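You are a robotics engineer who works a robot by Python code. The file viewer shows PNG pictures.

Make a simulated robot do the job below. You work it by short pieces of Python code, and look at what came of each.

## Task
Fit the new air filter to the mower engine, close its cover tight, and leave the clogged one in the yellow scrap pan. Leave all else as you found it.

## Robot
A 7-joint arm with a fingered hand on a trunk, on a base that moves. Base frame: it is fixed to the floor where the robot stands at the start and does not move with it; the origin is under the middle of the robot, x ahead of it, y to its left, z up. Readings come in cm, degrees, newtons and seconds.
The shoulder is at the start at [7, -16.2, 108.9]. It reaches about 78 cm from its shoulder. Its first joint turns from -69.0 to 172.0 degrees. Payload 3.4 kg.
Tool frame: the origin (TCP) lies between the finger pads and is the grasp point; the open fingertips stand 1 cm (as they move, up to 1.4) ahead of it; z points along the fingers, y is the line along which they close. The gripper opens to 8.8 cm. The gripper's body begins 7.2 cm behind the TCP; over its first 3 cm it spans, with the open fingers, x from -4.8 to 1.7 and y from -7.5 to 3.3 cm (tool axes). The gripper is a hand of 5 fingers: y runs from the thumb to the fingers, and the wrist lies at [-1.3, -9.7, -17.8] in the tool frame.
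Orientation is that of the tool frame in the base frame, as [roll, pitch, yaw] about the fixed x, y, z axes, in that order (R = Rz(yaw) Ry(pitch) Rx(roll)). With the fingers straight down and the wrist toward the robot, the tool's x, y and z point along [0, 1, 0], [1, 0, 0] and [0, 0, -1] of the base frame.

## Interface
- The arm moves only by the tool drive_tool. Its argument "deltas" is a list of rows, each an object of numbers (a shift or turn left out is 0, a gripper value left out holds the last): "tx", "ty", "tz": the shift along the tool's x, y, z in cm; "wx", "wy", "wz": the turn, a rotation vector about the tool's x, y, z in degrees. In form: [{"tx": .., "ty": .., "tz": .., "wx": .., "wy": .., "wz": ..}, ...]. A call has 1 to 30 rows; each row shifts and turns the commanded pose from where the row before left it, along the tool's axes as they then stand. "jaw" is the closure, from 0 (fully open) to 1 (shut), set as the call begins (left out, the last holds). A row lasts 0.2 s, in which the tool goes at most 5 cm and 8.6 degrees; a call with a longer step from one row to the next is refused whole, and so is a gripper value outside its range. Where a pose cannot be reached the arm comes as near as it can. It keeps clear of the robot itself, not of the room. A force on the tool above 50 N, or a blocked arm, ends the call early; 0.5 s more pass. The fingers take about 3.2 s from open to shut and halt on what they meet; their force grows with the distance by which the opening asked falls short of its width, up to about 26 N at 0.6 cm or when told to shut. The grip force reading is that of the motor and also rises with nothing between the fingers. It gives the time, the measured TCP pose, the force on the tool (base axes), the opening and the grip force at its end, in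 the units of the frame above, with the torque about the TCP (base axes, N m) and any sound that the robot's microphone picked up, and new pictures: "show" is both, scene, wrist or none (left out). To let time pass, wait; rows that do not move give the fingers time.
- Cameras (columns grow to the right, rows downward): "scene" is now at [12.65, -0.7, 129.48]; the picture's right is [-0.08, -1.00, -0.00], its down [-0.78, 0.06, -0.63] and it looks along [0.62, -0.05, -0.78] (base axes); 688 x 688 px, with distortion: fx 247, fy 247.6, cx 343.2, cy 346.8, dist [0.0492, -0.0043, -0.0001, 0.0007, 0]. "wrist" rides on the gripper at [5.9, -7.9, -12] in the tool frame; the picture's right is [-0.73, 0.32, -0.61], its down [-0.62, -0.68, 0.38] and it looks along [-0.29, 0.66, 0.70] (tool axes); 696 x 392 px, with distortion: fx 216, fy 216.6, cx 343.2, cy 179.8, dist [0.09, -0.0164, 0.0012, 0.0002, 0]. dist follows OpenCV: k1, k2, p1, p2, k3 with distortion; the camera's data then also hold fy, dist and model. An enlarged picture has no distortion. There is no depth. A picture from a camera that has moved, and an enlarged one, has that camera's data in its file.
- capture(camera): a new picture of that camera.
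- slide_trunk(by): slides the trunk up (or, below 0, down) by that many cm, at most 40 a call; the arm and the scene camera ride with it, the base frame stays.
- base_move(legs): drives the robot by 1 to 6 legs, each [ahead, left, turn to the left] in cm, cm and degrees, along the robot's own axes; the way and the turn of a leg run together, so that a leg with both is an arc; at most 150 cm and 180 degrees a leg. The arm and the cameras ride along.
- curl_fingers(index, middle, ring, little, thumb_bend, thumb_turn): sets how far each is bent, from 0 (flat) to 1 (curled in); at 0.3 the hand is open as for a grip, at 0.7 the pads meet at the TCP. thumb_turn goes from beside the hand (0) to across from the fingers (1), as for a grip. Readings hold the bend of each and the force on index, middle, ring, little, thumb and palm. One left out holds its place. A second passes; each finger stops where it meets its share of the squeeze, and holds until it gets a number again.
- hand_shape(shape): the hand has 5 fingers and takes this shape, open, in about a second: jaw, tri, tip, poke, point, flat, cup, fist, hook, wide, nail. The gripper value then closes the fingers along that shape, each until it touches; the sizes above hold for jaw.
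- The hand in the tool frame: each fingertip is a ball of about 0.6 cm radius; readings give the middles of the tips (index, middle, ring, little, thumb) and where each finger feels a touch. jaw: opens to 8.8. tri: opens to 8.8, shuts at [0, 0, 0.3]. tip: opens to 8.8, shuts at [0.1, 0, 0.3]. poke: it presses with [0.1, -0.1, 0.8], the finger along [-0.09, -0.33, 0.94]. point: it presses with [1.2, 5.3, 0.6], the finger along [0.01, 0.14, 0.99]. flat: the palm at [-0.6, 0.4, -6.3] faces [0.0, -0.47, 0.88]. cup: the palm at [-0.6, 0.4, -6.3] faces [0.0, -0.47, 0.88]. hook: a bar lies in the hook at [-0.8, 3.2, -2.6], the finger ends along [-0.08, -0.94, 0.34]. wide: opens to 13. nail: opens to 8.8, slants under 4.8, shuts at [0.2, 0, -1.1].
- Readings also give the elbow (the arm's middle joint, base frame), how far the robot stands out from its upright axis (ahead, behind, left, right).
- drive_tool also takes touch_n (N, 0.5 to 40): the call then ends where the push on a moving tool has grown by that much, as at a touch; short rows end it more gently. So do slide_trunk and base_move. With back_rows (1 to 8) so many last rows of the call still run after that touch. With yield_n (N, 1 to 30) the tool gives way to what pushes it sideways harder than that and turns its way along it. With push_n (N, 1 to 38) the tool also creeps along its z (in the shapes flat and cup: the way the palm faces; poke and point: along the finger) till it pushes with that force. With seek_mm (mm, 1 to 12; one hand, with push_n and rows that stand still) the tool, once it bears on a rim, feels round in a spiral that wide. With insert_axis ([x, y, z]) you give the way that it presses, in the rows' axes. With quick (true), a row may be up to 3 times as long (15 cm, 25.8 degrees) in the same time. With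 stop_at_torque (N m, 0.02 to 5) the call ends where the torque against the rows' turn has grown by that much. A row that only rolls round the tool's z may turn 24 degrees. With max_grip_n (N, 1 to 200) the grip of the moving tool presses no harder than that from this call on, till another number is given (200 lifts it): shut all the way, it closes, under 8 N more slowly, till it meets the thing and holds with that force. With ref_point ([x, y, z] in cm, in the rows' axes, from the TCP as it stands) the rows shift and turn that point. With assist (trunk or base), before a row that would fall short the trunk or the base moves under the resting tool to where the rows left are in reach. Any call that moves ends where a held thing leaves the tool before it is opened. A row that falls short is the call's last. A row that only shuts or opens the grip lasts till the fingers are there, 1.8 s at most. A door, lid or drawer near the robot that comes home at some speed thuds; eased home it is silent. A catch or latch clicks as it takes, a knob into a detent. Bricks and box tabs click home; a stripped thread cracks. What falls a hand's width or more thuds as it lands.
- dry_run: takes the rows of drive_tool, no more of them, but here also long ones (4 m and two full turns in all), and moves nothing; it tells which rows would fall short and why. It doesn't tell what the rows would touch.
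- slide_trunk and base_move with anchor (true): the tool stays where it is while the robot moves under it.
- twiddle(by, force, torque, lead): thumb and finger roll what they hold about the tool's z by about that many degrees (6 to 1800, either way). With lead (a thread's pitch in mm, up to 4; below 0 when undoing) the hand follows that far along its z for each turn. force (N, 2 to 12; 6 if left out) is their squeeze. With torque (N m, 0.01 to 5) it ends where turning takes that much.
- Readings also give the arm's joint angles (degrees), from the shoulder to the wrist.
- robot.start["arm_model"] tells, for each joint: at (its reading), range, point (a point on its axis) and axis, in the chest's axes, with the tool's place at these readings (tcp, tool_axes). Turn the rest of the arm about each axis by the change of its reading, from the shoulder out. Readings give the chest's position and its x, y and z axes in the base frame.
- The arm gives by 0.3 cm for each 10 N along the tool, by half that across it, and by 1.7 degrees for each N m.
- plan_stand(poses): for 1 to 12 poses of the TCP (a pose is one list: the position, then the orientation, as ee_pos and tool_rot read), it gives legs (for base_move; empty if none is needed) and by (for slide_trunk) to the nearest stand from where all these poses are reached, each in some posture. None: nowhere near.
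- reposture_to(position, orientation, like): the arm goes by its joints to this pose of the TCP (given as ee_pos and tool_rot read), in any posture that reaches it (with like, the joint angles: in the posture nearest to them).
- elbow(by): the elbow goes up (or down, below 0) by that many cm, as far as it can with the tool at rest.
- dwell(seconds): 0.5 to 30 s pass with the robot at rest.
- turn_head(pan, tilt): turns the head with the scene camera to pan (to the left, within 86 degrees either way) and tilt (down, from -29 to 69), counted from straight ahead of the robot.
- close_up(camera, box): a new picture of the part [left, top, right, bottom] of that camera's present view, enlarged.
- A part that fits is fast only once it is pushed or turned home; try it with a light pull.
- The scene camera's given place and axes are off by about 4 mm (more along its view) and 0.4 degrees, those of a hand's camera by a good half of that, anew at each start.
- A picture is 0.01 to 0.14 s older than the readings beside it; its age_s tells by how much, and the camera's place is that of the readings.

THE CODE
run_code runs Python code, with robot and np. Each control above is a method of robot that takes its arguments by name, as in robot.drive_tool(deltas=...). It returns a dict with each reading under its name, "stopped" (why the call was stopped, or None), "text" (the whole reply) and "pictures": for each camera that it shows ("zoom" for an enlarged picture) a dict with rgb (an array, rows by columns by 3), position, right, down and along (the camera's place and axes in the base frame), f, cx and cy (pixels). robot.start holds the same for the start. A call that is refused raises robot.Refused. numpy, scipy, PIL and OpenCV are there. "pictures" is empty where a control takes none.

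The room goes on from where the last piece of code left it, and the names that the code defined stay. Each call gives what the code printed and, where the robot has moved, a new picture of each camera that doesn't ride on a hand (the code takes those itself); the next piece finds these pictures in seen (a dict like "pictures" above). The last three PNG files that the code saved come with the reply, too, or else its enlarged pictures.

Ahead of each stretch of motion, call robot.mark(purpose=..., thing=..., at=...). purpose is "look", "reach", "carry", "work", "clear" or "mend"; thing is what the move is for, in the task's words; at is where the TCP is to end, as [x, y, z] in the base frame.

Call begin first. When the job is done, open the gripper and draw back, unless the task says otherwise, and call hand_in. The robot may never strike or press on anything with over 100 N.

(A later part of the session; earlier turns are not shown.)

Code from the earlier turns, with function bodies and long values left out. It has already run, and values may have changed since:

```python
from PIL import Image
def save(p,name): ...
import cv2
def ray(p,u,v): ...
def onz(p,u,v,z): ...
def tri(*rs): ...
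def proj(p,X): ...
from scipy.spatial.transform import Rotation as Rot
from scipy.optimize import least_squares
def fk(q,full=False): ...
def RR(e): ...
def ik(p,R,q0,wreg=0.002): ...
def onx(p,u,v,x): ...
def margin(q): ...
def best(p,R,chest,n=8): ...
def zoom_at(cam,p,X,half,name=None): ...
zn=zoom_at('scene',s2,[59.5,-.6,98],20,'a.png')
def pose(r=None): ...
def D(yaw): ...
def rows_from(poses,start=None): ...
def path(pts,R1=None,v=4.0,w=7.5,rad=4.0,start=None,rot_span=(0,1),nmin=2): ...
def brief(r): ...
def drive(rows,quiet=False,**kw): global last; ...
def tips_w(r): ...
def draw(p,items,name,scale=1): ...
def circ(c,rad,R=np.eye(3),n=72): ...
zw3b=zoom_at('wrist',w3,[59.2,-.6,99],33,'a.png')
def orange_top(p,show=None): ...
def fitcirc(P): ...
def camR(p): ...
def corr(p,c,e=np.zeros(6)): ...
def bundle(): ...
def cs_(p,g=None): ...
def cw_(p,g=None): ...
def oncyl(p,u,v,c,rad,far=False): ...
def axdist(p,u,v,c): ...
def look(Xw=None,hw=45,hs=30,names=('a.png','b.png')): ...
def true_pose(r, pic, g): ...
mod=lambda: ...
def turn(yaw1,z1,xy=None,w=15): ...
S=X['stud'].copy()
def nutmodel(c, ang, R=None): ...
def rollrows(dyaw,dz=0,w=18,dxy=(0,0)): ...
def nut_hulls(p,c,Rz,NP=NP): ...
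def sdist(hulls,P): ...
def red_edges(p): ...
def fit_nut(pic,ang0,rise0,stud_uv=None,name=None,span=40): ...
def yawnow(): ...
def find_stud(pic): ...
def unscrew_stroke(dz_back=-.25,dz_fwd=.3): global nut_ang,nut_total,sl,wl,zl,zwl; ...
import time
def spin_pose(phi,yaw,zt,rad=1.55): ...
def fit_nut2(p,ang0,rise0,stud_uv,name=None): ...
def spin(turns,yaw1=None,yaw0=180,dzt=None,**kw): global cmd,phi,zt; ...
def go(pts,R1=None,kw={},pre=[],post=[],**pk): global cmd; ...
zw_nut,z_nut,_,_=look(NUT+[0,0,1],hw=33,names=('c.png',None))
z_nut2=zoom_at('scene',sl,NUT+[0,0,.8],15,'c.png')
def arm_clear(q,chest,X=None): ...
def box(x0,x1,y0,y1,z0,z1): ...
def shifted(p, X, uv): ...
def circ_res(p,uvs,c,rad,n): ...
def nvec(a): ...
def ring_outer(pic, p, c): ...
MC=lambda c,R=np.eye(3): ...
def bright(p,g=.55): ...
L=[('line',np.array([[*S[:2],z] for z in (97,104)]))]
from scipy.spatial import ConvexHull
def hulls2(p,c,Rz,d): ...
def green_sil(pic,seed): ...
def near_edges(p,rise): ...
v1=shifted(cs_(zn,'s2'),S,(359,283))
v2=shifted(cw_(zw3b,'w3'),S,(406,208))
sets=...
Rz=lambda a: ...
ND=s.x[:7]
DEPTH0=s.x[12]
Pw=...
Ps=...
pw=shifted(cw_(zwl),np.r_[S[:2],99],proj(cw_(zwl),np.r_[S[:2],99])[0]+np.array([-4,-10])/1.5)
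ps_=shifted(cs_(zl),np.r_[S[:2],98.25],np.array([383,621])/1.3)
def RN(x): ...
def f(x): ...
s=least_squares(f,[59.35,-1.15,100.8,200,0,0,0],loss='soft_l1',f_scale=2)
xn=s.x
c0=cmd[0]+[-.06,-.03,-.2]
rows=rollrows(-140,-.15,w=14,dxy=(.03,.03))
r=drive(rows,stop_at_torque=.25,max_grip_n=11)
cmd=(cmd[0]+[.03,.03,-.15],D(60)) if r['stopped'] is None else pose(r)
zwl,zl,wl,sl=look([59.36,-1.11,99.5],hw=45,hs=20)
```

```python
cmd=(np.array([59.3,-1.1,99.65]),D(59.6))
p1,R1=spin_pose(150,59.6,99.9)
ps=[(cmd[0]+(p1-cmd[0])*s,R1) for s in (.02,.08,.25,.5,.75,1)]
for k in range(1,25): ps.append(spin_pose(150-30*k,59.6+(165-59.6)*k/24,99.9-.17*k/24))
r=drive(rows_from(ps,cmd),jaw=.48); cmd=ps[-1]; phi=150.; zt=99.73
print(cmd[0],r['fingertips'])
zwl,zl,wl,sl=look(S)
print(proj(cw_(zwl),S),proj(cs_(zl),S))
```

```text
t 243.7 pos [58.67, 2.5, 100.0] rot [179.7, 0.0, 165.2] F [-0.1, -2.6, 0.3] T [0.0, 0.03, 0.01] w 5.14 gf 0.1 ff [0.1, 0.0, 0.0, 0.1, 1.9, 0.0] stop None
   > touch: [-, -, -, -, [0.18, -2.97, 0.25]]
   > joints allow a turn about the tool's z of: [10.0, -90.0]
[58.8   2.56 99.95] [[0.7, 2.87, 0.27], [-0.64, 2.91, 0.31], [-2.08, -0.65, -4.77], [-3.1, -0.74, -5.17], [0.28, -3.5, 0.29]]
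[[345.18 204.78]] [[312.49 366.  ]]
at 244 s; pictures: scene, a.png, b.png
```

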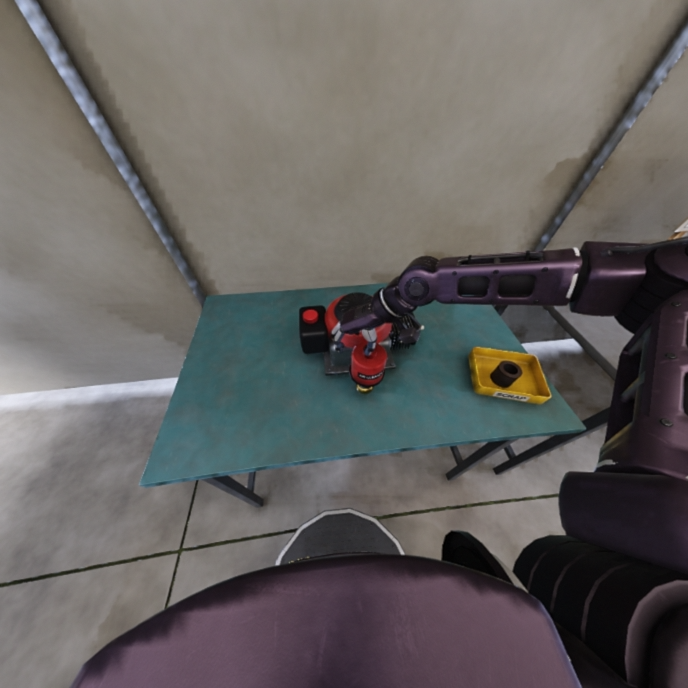

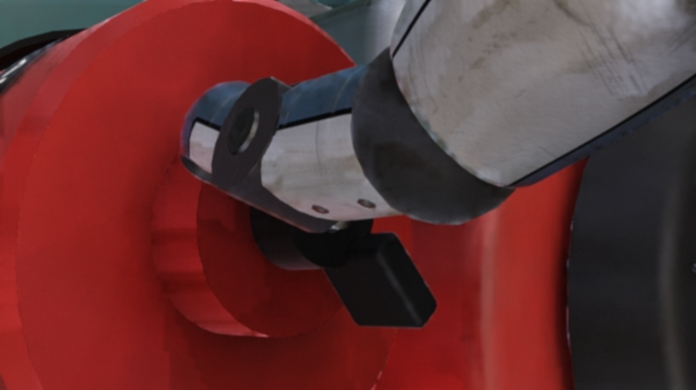

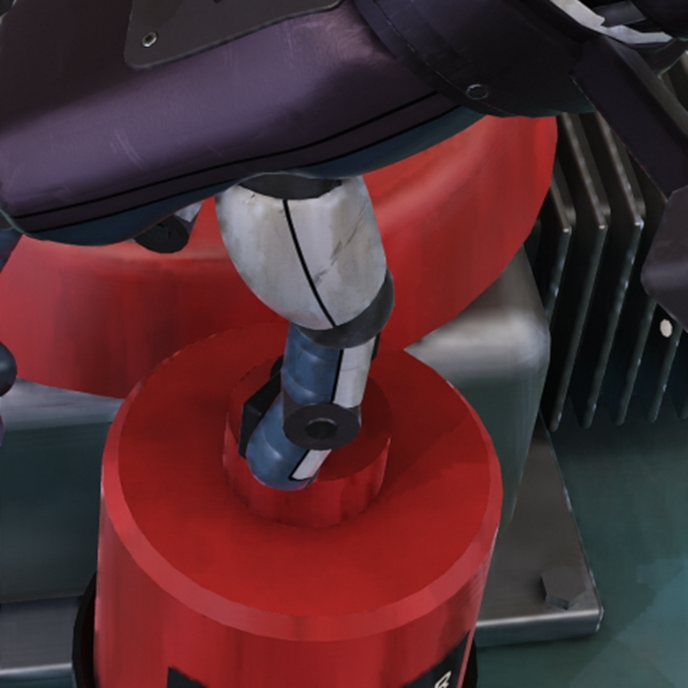

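```python
zA=zoom_at('wrist',wl,S-[0,0,1],33); zB=zoom_at('scene',sl,S-[0,0,1],18)
def nutlines(p,c,R,im):
    for hl in hulls2(p,c,R,ND): cv2.polylines(im,[(hl.points[hl.vertices]*16).astype(np.int32)],True,(255,255,0),1,cv2.LINE_AA,4)
Pw=np.array([(394,233),(415,266),(437,303),(423,327),(390,327),(357,325),(340,296),(250,215),(257,245),(280,266),(305,270)],float)
p=cw_(zwl)
s=least_squares(lambda x:sdist(hulls2(p,S+[0,0,x[1]-DEPTH0]+x[2]*np.cross(p['along'],[0,0,1]),Rz(x[0]),ND),Pw),[145,.2,0]); print(s.x,abs(s.fun).mean())
BM=[('line',circ(S+[0,0,z-DEPTH0],rad)) for z,rad in ((0,1.6),(-1.55,3.62),(DEPTH0,.2))]
for p,nm,sc in ((cw_(zA),'a.png',1.5),(cs_(zB),'b.png',1.3)):
    q=bright(p); q['rgb']=np.ascontiguousarray(q['rgb']); nutlines(p,S+[0,0,s.x[1]-DEPTH0],Rz(s.x[0]),q['rgb']); draw(q,BM,nm,sc)
q=bright(v2); q['rgb']=np.ascontiguousarray(q['rgb']); nutlines(v2,S+[0,0,-DEPTH0],Rz(92),q['rgb']); draw(q,BM,'c.png',1.5)
```

```text
[140.24   0.25   0.03] 0.5408042415752299
at 245 s; pictures: a.png, b.png, c.png
```

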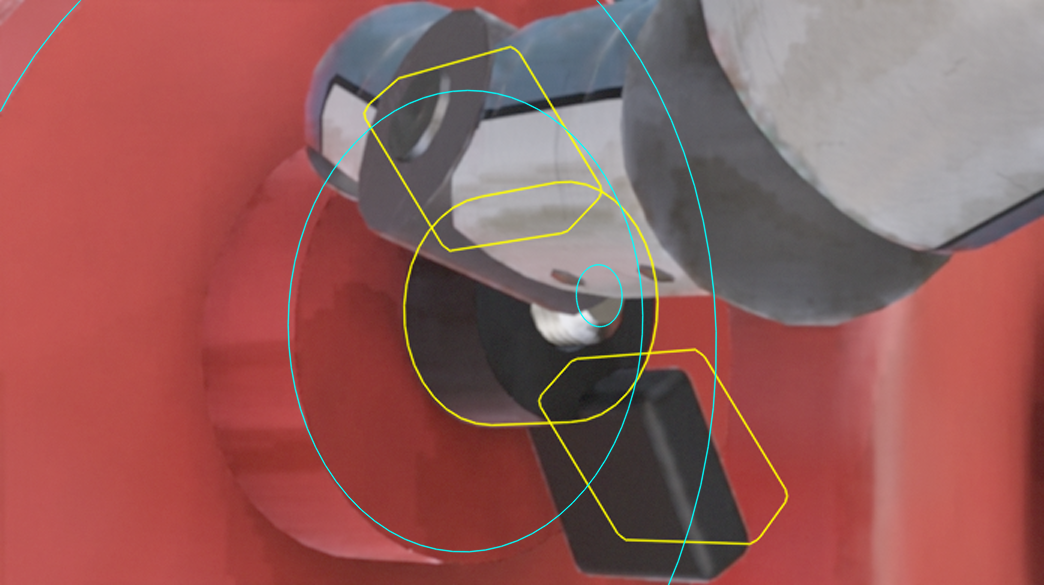

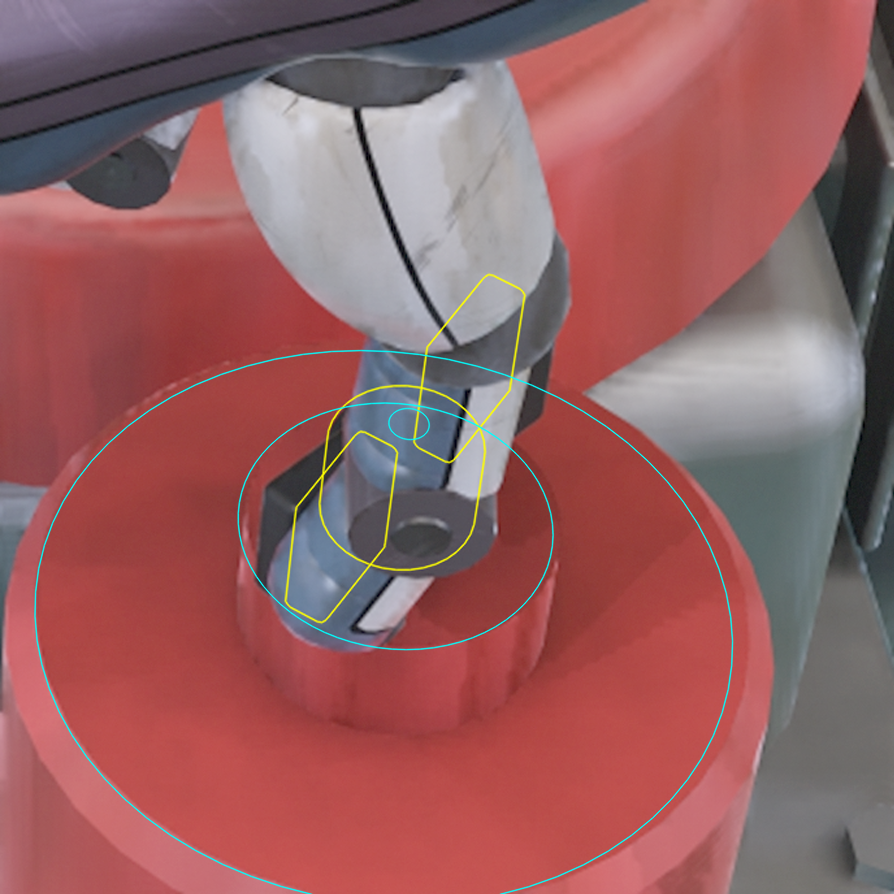

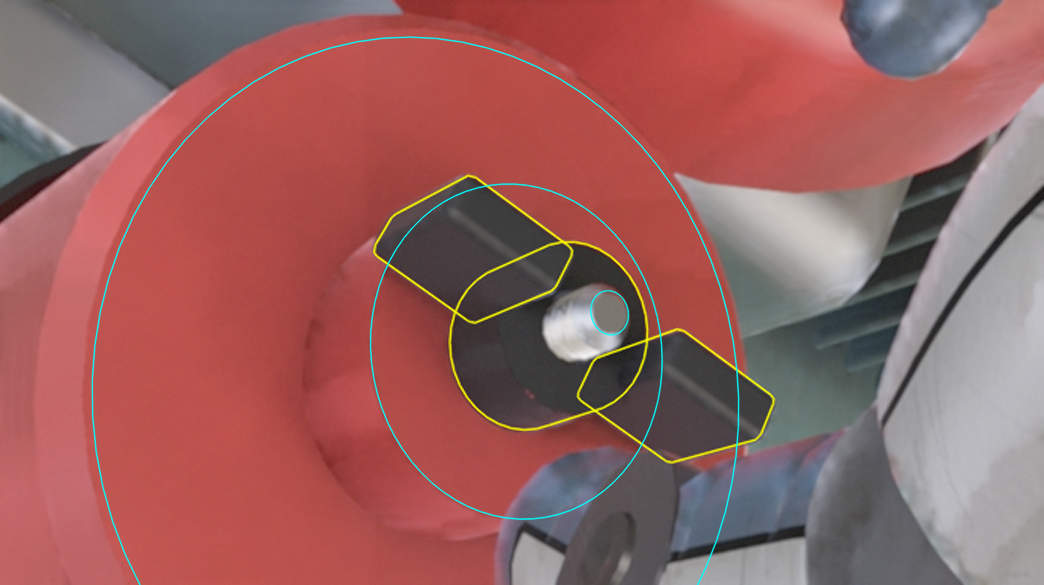

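```python
r=spin(-1.75,yaw0=165,yaw1=215,touch_n=7)
print(phi,zt,r['fingertips'])
time.sleep(1)
zwl,zl,wl,sl=look(S-[0,0,.8],hw=33,hs=20)
for p,nm,sc in ((cw_(zwl),'a.png',1.5),(cs_(zl),'b.png',1.3)): draw(bright(p),BM,nm,sc)
```

```text
t 251.9 pos [56.84, -0.15, 99.82] rot [180.0, 0.3, -145.0] F [2.5, 0.0, -1.1] T [0.0, -0.02, 0.0] w 4.75 gf 0.1 ff [0.0, 0.1, 0.1, 0.0, 1.9, 0.0] stop None
   > touch: [-, -, -, -, [0.2, -2.64, 0.35]]
   > joints allow a turn about the tool's z of: [60.0, -50.0]
240.0 99.555 [[0.7, 2.87, 0.27], [-0.64, 2.91, 0.31], [-2.08, -0.65, -4.77], [-3.1, -0.74, -5.17], [0.2, -3.09, 0.3]]
at 253 s; pictures: scene, a.png, b.png
```

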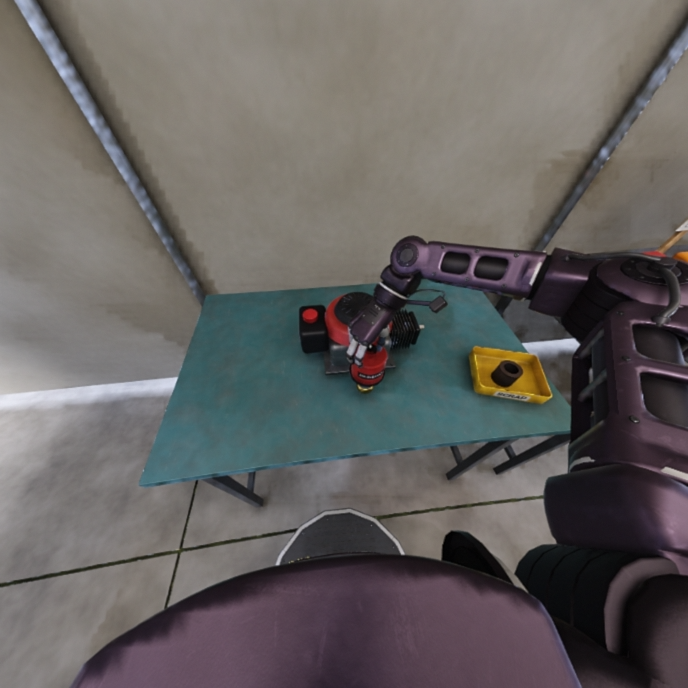

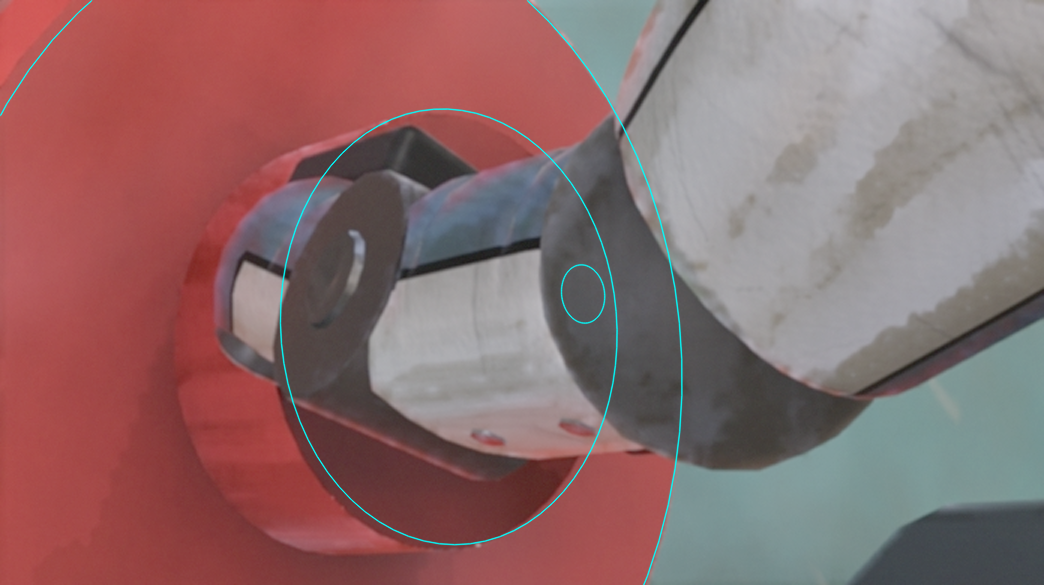

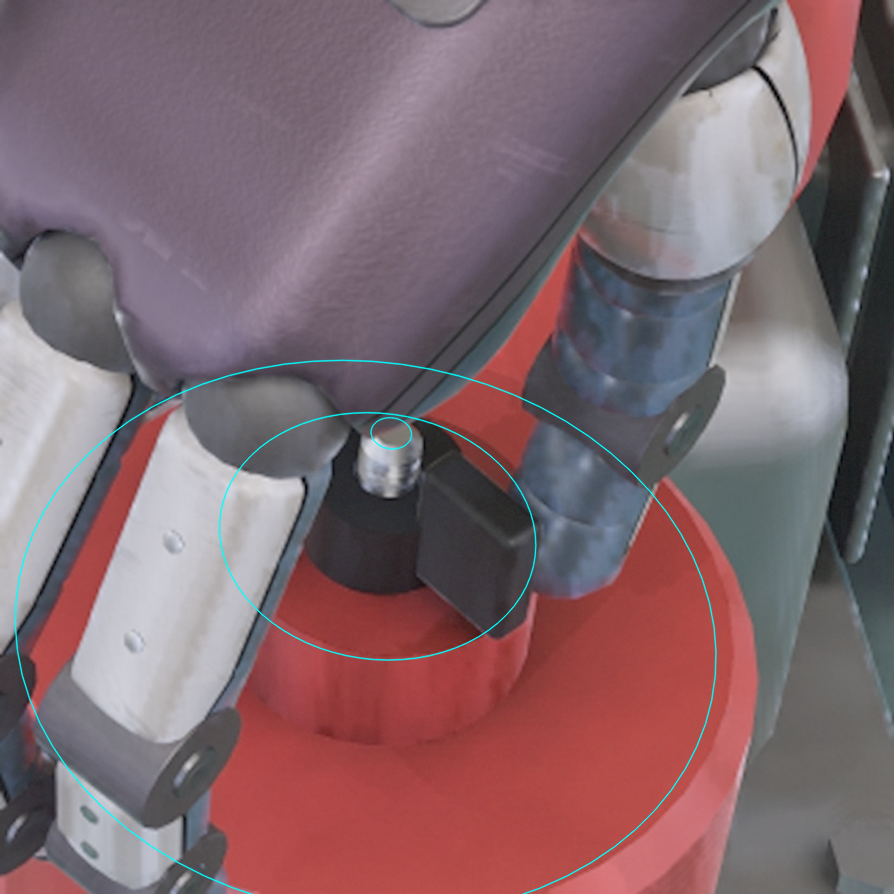

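```python
p=shifted(cs_(zl),S,np.array([393,437])/1.3)
Ps=np.array([(305,552),(325,574),(355,589),(385,593),(415,588),(455,605),(495,637),(522,622),(529,570),(532,520),(500,487),(465,455)])/1.3
s=least_squares(lambda x:sdist(hulls2(p,S+[0,0,x[1]-DEPTH0],Rz(x[0]),ND),Ps),[215,.1],loss='soft_l1'); print(s.x,abs(s.fun).mean())
ya=float(s.x[0])-8
assert 195<ya<230
robot.mark(purpose='work',thing='wing nut of the air filter cover (tighten)',at=[59.36,-1.11,99.55])
r=go([[59.42,-1.17,99.68]],D(ya),v=.8,w=6)
zwl,zl,wl,sl=look(S)
print(proj(cw_(zwl),S),proj(cs_(zl),S))
```

```text
[213.35   0.1 ] 1.2600050763932724
t 254.3 pos [59.52, -1.16, 99.42] rot [179.7, 0.1, -154.6] F [0.3, 0.8, -0.5] T [0.03, -0.02, 0.01] w 4.52 gf 0.0 ff [0.1, 0.1, 0.1, 0.0, 0.1, 0.0] stop None
   > joints allow a turn about the tool's z of: [50.0, -40.0]
[[345.74 198.35]] [[316.61 358.91]]
at 254 s; pictures: scene, a.png, b.png
```

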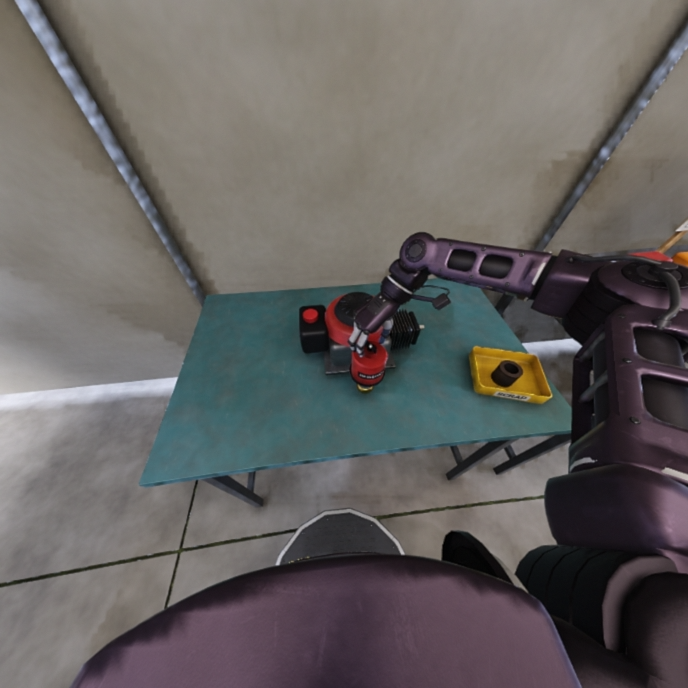

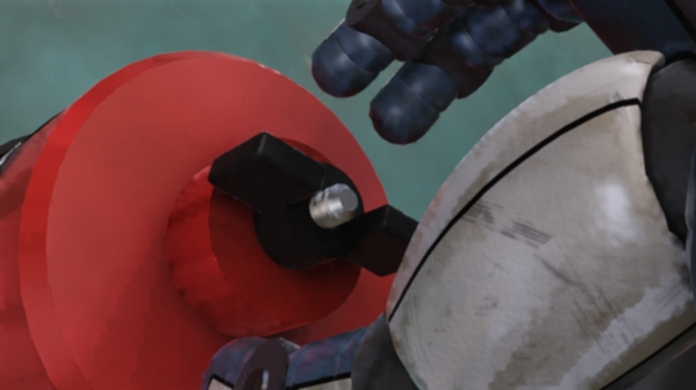

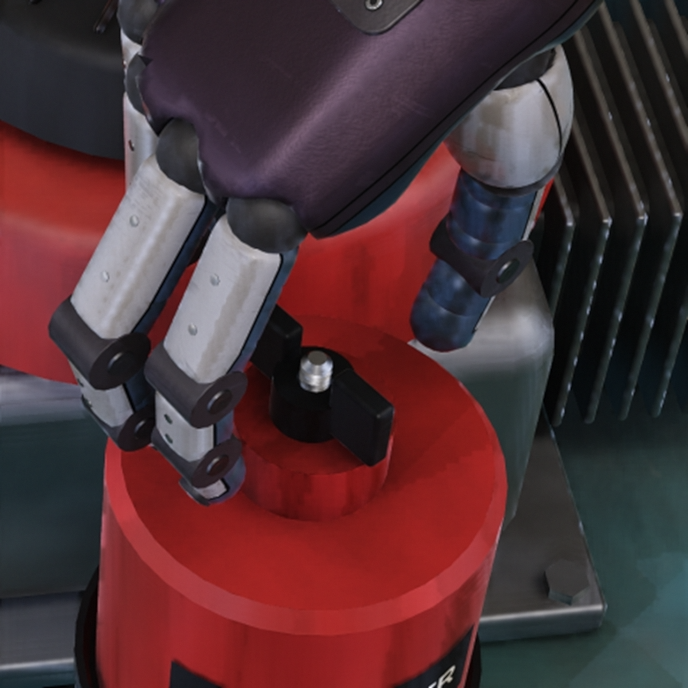

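```python
print(fit_nut2(cw_(zwl),213,.05,(348,200)),fit_nut2(cs_(zl),213,.05,(317,358)))
r=drive([{'tz':-.1},{}],jaw=1,max_grip_n=16); print(r['fingertips'])
assert r['gripper_force']>5
r=drive(rollrows(55-yawnow(),-.05,w=10,dxy=(-.08,.03)),stop_at_torque=.3); print(r['fingertips'],r['joint angles'])
zwl,zl,wl,sl=look(S)
draw(bright(cw_(zwl)),[],'a.png',1.5)
```

```text
{'ang': np.float64(215.4), 'rise': np.float64(-0.023), 'lat': np.float64(-0.005), 'n': 473} {'ang': np.float64(213.3), 'rise': np.float64(-0.049), 'lat': np.float64(0.021), 'n': 449}
t 257.0 pos [59.37, -1.31, 99.56] rot [179.8, 0.1, -154.7] F [0.0, -1.7, -0.2] T [0.03, 0.0, -0.02] w 1.01 gf 15.5 ff [7.0, 6.2, 0.0, 0.1, 13.5, 0.1] stop None
   > touch: [[0.61, 0.71, 0.29], [-0.54, 0.93, 0.4], -, -, [-0.07, -0.56, 0.25]]
   > joints allow a turn about the tool's z of: [50.0, -40.0]
[[0.81, 0.94, 0.3], [-0.79, 1.05, 0.31], [-2.11, -0.59, -5.11], [-2.98, -0.69, -5.65], [0.04, -0.85, 0.21]]
t 261.9 pos [59.57, -0.68, 99.94] rot [179.7, -1.2, 56.2] F [2.6, 9.7, 2.8] T [0.12, -0.15, 0.31] w 0.58 gf 15.8 ff [1.8, 19.6, 0.1, 0.0, 18.9, 0.0] stop None
   > touch: [[0.21, 0.04, 0.75], [-0.68, 1.33, 0.66], -, -, [-0.52, -0.39, 0.0]]
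   > joints allow a turn about the tool's z of: [80.0, -80.0]
[[0.63, 0.04, -0.02], [-0.37, 1.55, 0.57], [-2.17, -0.34, -5.5], [-3.1, -0.43, -6.01], [-0.83, -0.37, 0.01]] [116.0, 25.5, -127.9, 123.9, 64.9, -79.2, 135.2]
at 262 s; pictures: scene, b.png, a.png
```

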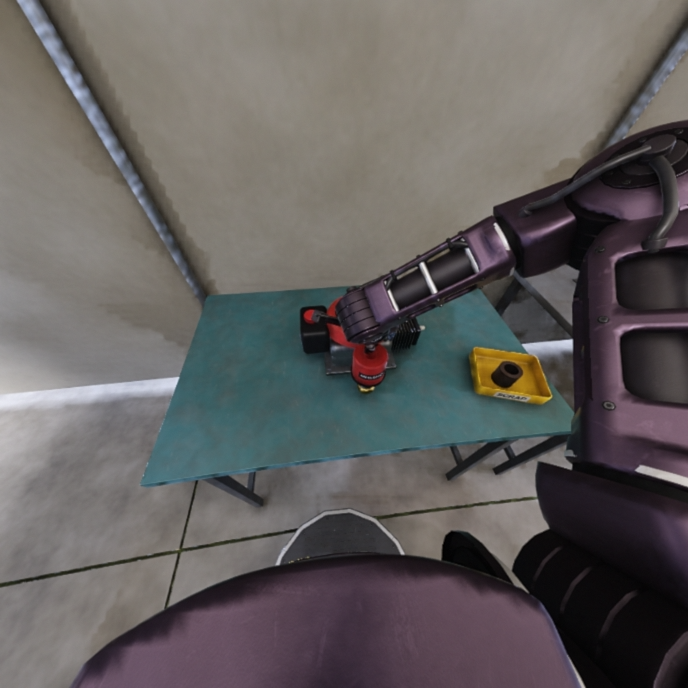

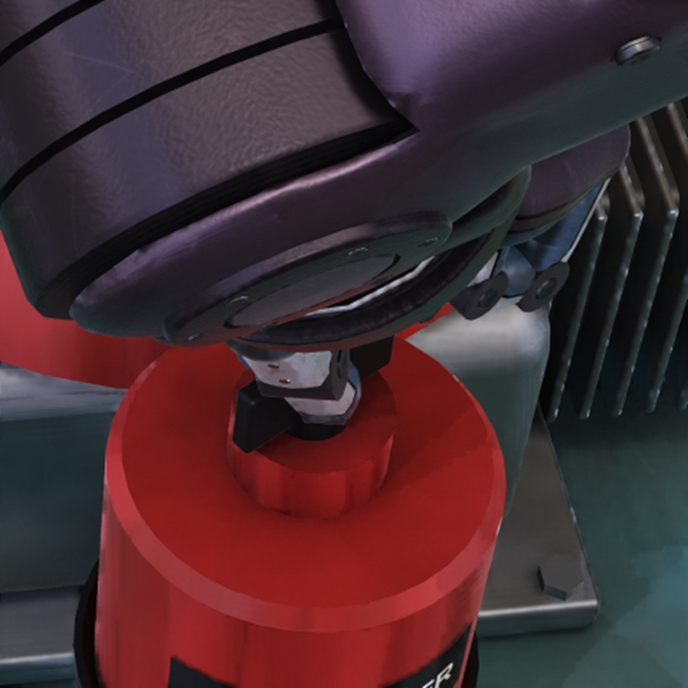

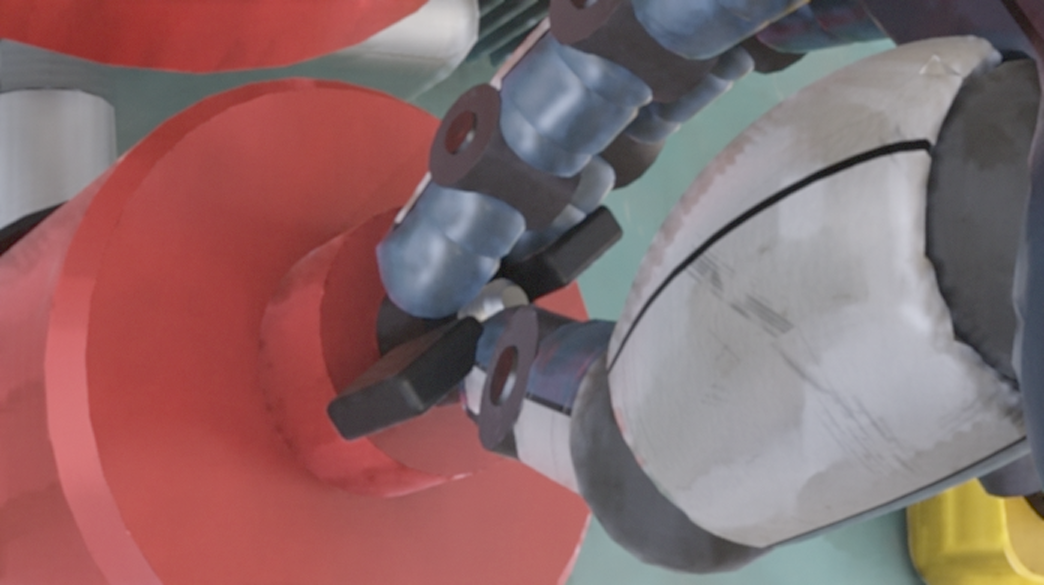

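```python
last=robot.hand_shape(shape='jaw'); brief(last); print(last['fingertips'])
zwl,zl,wl,sl=look(S)
f0=fit_nut(zwl,130,-.05,name='c.png',span=30); print(f0,proj(cw_(zwl),S))
```

```text
t 262.8 pos [59.23, -1.49, 99.78] rot [179.7, -0.5, 55.2] F [-0.6, 0.3, 0.0] T [0.02, -0.02, 0.02] w 8.12 gf 0.1 ff [0.1, 0.0, 0.0, 0.1, 0.0, 0.1] stop None
[[0.55, 4.59, 0.36], [-0.79, 4.66, 0.33], [-2.4, 4.23, 0.29], [-3.5, 3.52, -1.04], [-0.2, -4.61, 0.24]]
(array([123.14,  -0.01]), 166, 657) [[347.12 196.36]]
at 263 s; pictures: scene, a.png, b.png, c.png
```

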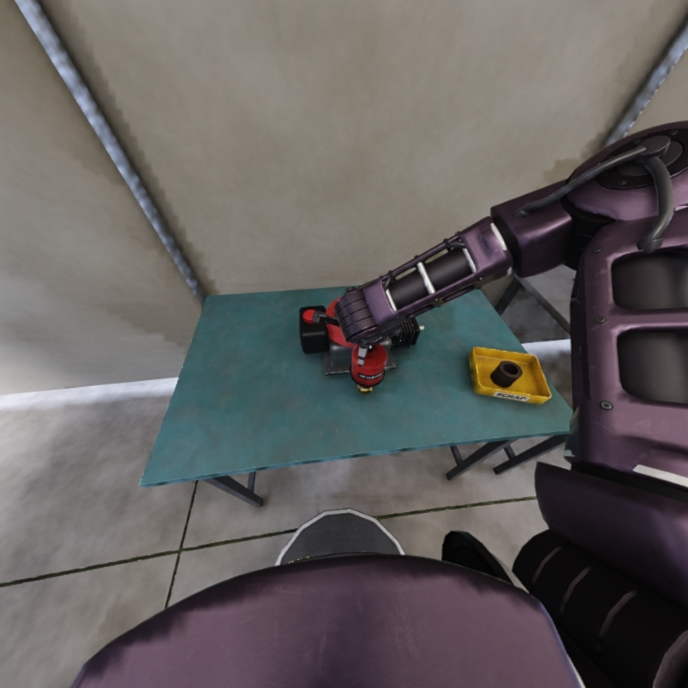

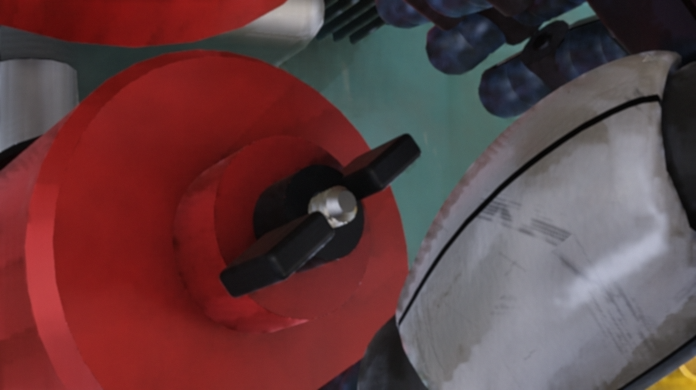

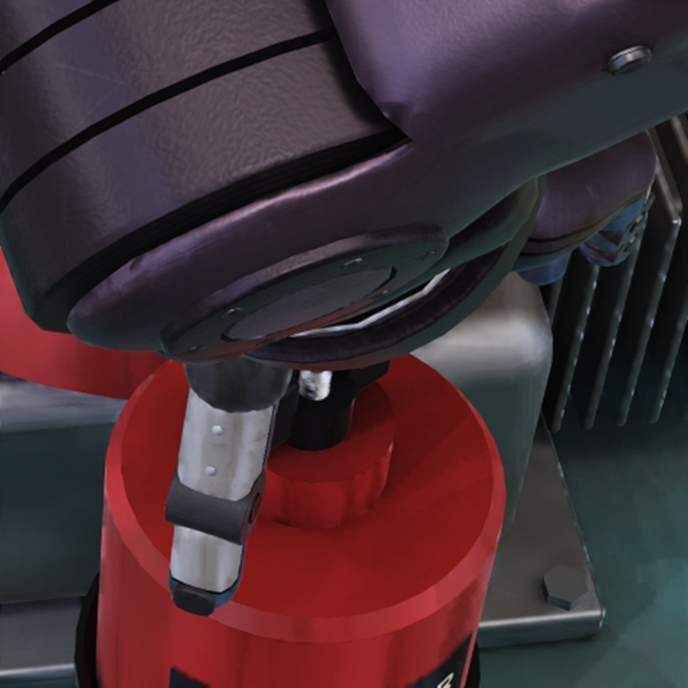

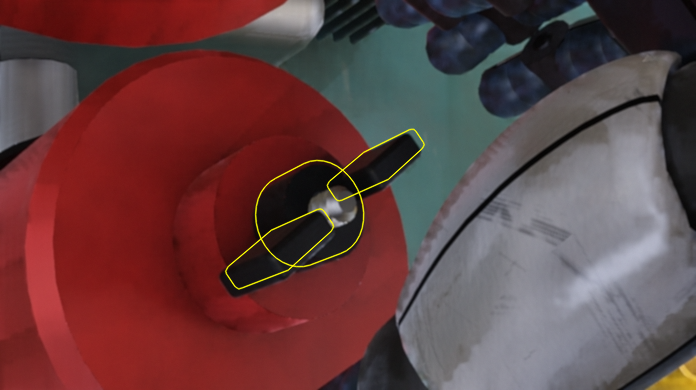

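```python
print(fit_nut2(cw_(zwl),124,-.05,(345,200)))
cmd=(np.array([59.3,-1.2,99.73]),D(55.1))
tgt=np.r_[S[:2],99.65]+D(124)@[1.15,0,0]
r=go([tgt],D(124),w=8,kw=dict(jaw=.55)); print(r['fingertips'])
zwl,zl,wl,sl=look(S)
p0,R0=pose(r); print('stud in tool',R0.T@(S-p0),proj(cw_(zwl),S))
```

```text
{'ang': np.float64(122.5), 'rise': np.float64(-0.014), 'lat': np.float64(-0.043), 'n': 462}
t 267.9 pos [58.61, -0.23, 99.74] rot [179.9, -0.1, 123.9] F [-0.8, 0.2, -0.5] T [0.0, -0.01, 0.01] w 4.0 gf 0.0 ff [0.0, 0.1, 0.0, 0.1, 0.0, 0.0] stop None
   > joints allow a turn about the tool's z of: [150.0, -20.0]
[[0.56, 2.42, 0.23], [-0.84, 2.47, 0.28], [-2.33, 2.73, 0.11], [-3.64, 2.8, -1.01], [0.01, -2.62, 0.25]]
stud in tool [-1.15  0.13 -0.06] [[348.01 201.  ]]
at 268 s; pictures: scene, a.png, b.png
```

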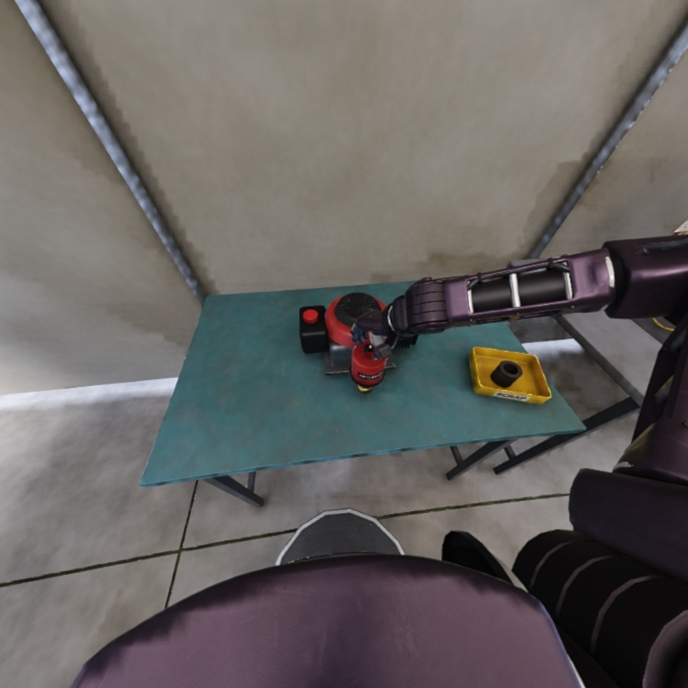

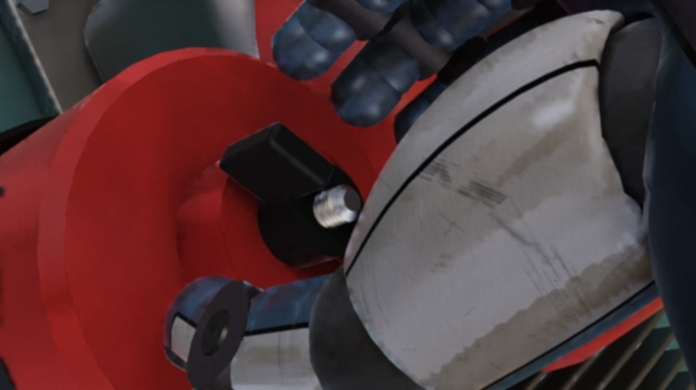

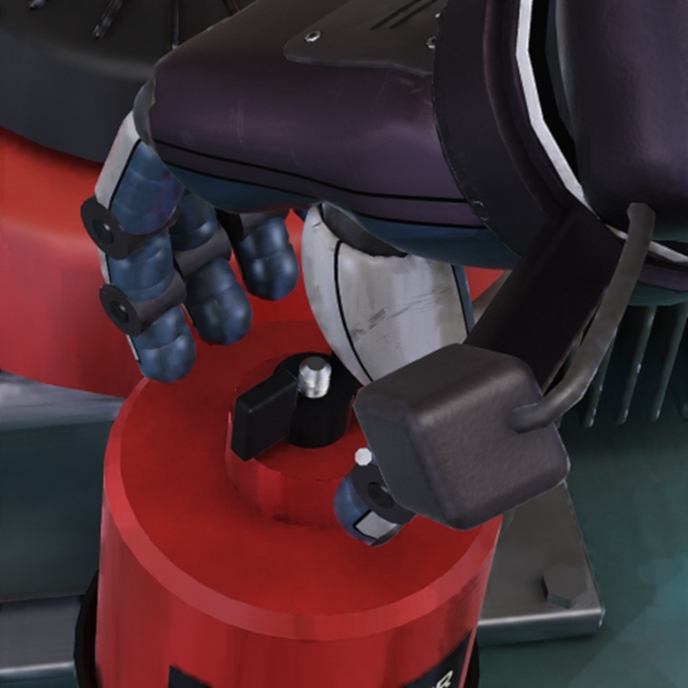

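```python
print(fit_nut2(cw_(zwl),124,-.05,(352,200)))
r=drive([{'tz':.13,'ty':.06},{'tz':.12,'ty':.05}],jaw=.72,max_grip_n=22); cmd=(cmd[0]+cmd[1]@[0,.11,.25],cmd[1])
r=last=robot.curl_fingers(ring=.8,thumb_bend=.8); brief(r); print(r['fingertips'],r['bend'])
zwl,zl,wl,sl=look(S)
```

```text
{'ang': np.float64(125.8), 'rise': np.float64(-0.055), 'lat': np.float64(0.019), 'n': 460}
t 268.8 pos [58.76, -0.29, 99.41] rot [-180.0, -0.1, 123.9] F [0.2, -0.2, -0.2] T [-0.02, 0.03, 0.01] w 2.78 gf 0.0 ff [0.0, 0.0, 0.1, 0.0, 0.0, 0.0] stop None
   > joints allow a turn about the tool's z of: [150.0, -20.0]
t 270.0 pos [58.54, -0.35, 99.32] rot [-179.9, -0.1, 124.1] F [-4.2, -4.8, 0.3] T [-0.03, 0.0, 0.25] w 0.59 gf 13.5 ff [0.0, 1.1, 9.6, 0.0, 15.8, 0.0] stop None
   > mean force: [-2.1, -2.46, -0.1]
   > touch: [-, [-0.58, 1.71, 0.93], [-2.21, 0.56, -0.2], -, [0.23, 0.13, 0.14]]
[[0.45, 1.82, 0.34], [-0.95, 1.79, 0.31], [-2.23, 0.98, -0.29], [-3.61, 2.05, -1.02], [0.25, -0.16, 0.15]] [0.58, 0.59, 0.7, 0.59, 0.74, 1.0]
at 270 s; pictures: scene, a.png, b.png
```

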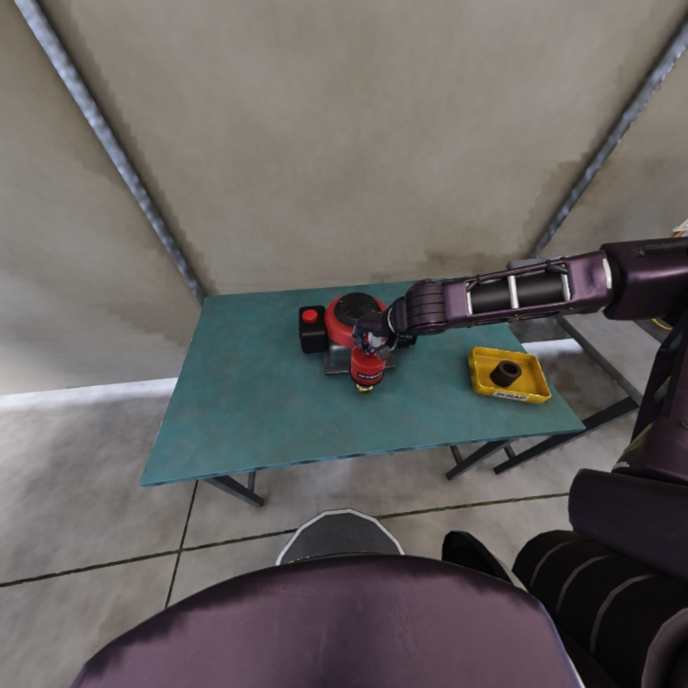

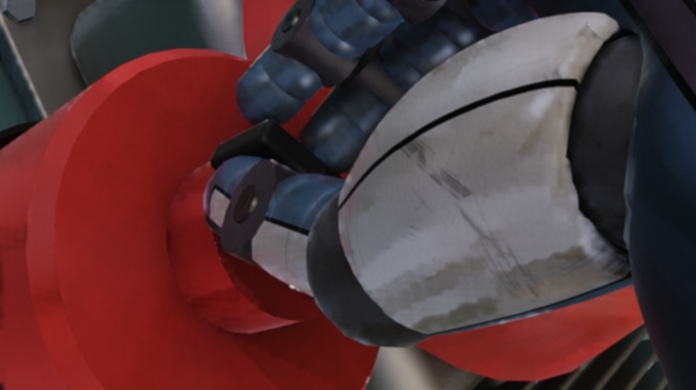

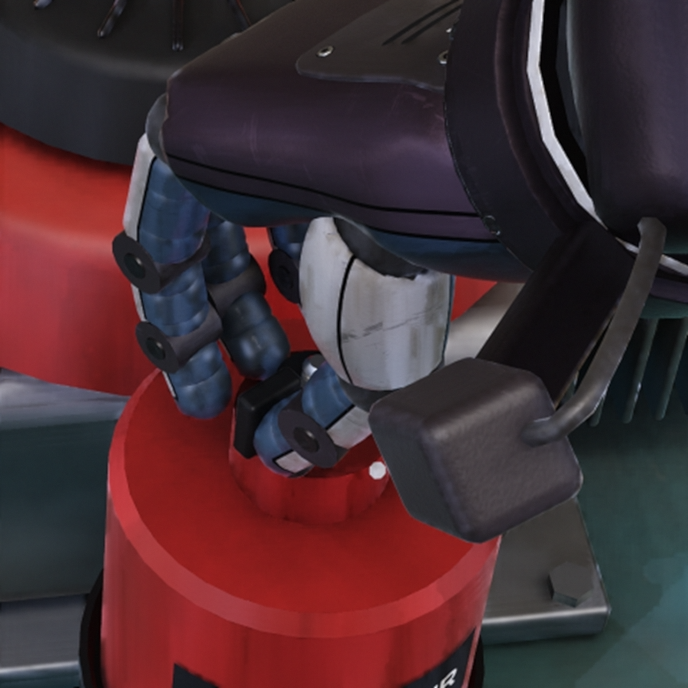

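```python
def tq(r):
    p0,_=pose(r); d=(p0-S)/100; F=r['wrist_force']; return r['ft_torque'][2]+d[0]*F[1]-d[1]*F[0]
print('torque about stud',tq(r))
r=drive([{'wz':2,'tz':-.015}]*8,ref_point=[-1.12,.1,0],stop_at_torque=.22); print(r['fingertips'],'torque about stud',tq(r))
zwl,zl,wl,sl=look(S)
```

```text
torque about stud 0.32150725123703366
t 272.0 pos [58.75, -0.25, 99.36] rot [-179.7, -0.1, 108.6] F [-6.1, -4.7, 0.1] T [-0.02, 0.04, 0.29] w 0.73 gf 14.5 ff [0.0, 0.1, 11.0, 0.1, 18.7, 0.1] stop None
   > touch: [-, -, [-2.33, 0.68, -0.16], -, [0.2, -0.06, 0.11]]
   > joints allow a turn about the tool's z of: [130.0, -30.0]
[[0.45, 1.82, 0.34], [-0.95, 1.79, 0.31], [-2.21, 1.01, -0.18], [-3.61, 2.05, -1.02], [0.26, -0.34, 0.11]] torque about stud 0.37136900833790104
at 272 s; pictures: scene, a.png, b.png
```

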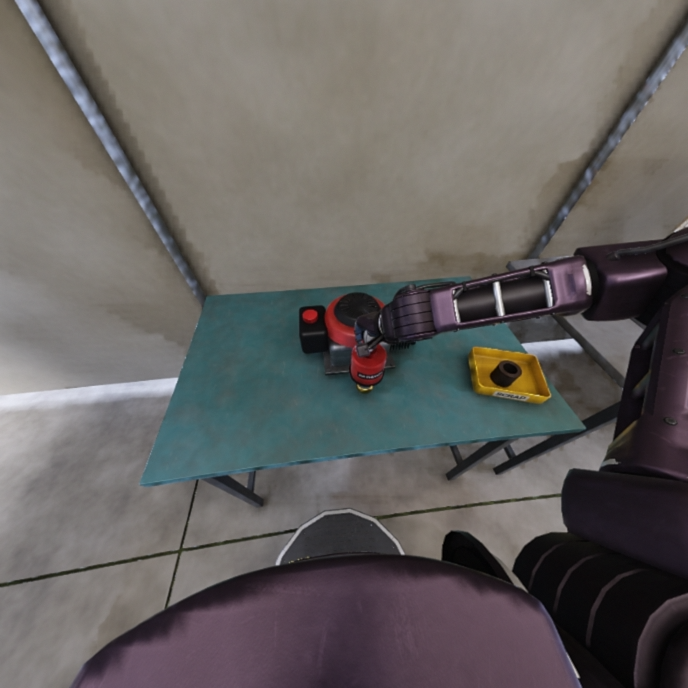

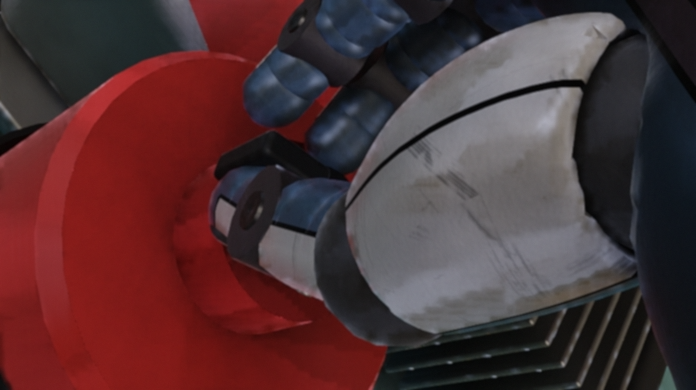

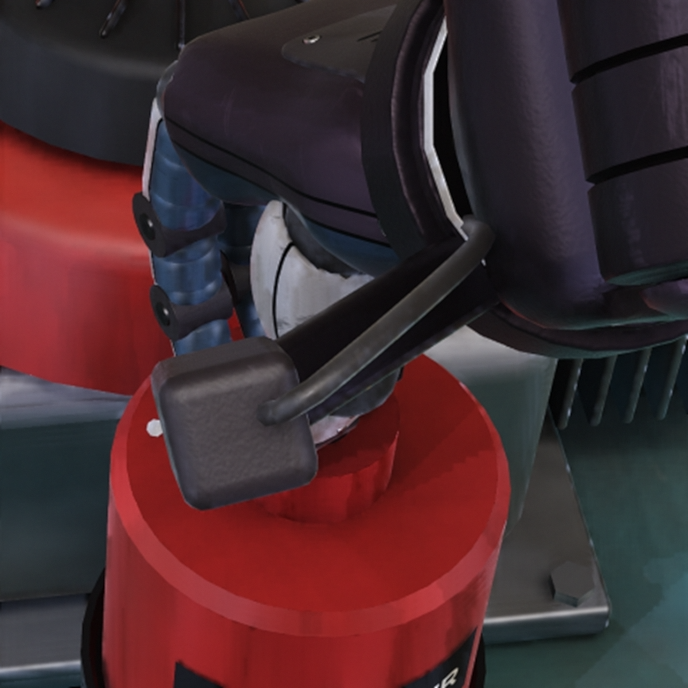

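```python
r=drive([{'wz':2.5}]*10,ref_point=[-1.1,.15,0],stop_at_torque=.13); print(r['fingertips'],'torque about stud',tq(r))
zwl,zl,wl,sl=look(S)
```

```text
t 274.7 pos [59.12, 0.12, 99.53] rot [179.9, -0.1, 83.9] F [-6.7, 0.2, 0.9] T [-0.02, 0.04, 0.36] w 1.13 gf 17.8 ff [0.0, 0.0, 14.3, 0.0, 21.2, 0.0] stop None
   > touch: [-, -, [-2.27, 0.9, -0.16], -, [-0.06, -0.43, 0.22]]
   > joints allow a turn about the tool's z of: [100.0, -50.0]
[[0.45, 1.82, 0.34], [-0.95, 1.79, 0.31], [-2.14, 1.35, -0.16], [-3.61, 2.05, -1.02], [-0.2, -0.7, 0.23]] torque about stud 0.44197757727330866
at 275 s; pictures: scene, a.png, b.png
```

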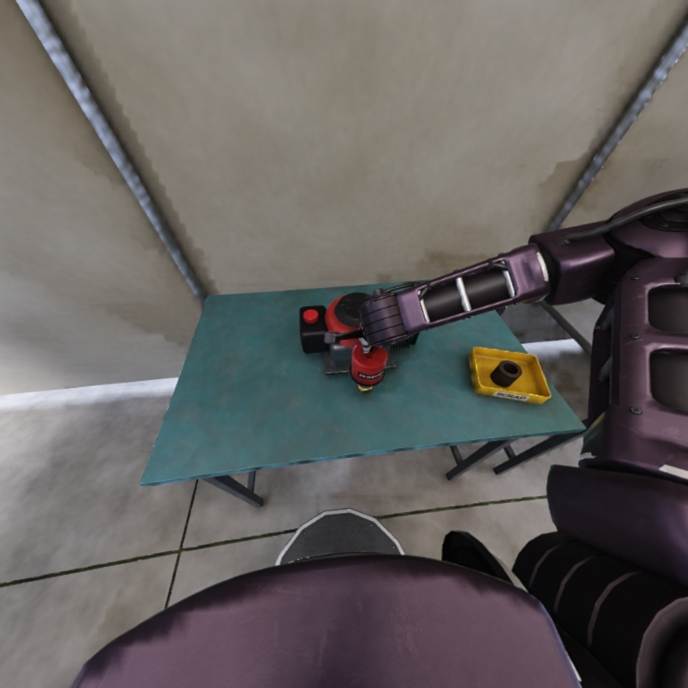

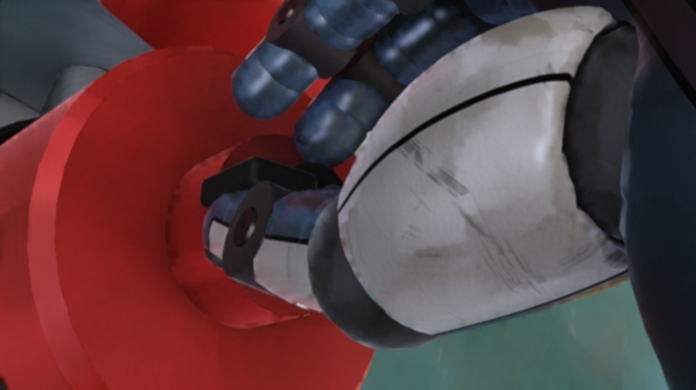

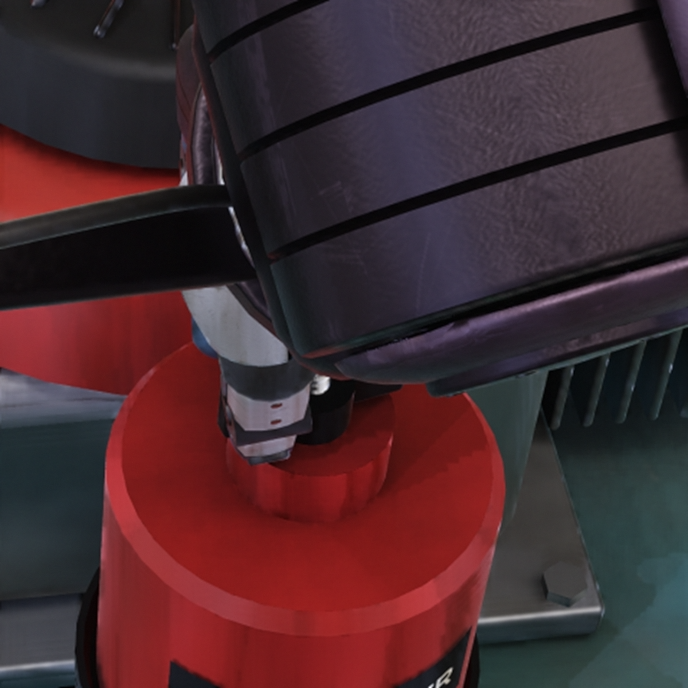

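```python
robot.mark(purpose='clear',thing='wing nut of the air filter cover',at=[52,-20,113])
cmd=pose(r)
pts=[cmd[0]+[0,0,9],[52,-20,113]]
print(robot.dry_run(deltas=path(pts,D(100),start=cmd,v=2.6,rad=5))['text'].split('\n')[0])
cmd=(cmd[0]+[0,0,.48],cmd[1])
r=go(pts,D(100),v=2.6,rad=5,rot_span=(.25,1),pre=[{'tz':-.12}]*4,kw=dict(jaw=0))
sl=robot.capture(camera='scene')['pictures']['scene']
zA=zoom_at('scene',sl,[59.5,-.8,94],42,'a.png'); zB=zoom_at('scene',sl,[59.5,-.6,98],20,'b.png'); zC=zoom_at('scene',sl,[59,-39.5,82],55,'c.png')
print(proj(cs_(zB),S))
```

```text
every row is in reach
t 278.7 pos [51.94, -19.88, 112.93] rot [179.9, 0.1, 99.2] F [-0.2, 0.0, 0.8] T [-0.03, -0.01, -0.03] w 8.52 gf 0.2 ff [0.0, 0.1, 0.1, 0.1, 0.0, 0.0] stop None
   > joints allow a turn about the tool's z of: [10.0, -80.0]
[[362.66 288.37]]
at 279 s; pictures: scene, a.png, b.png, c.png
```

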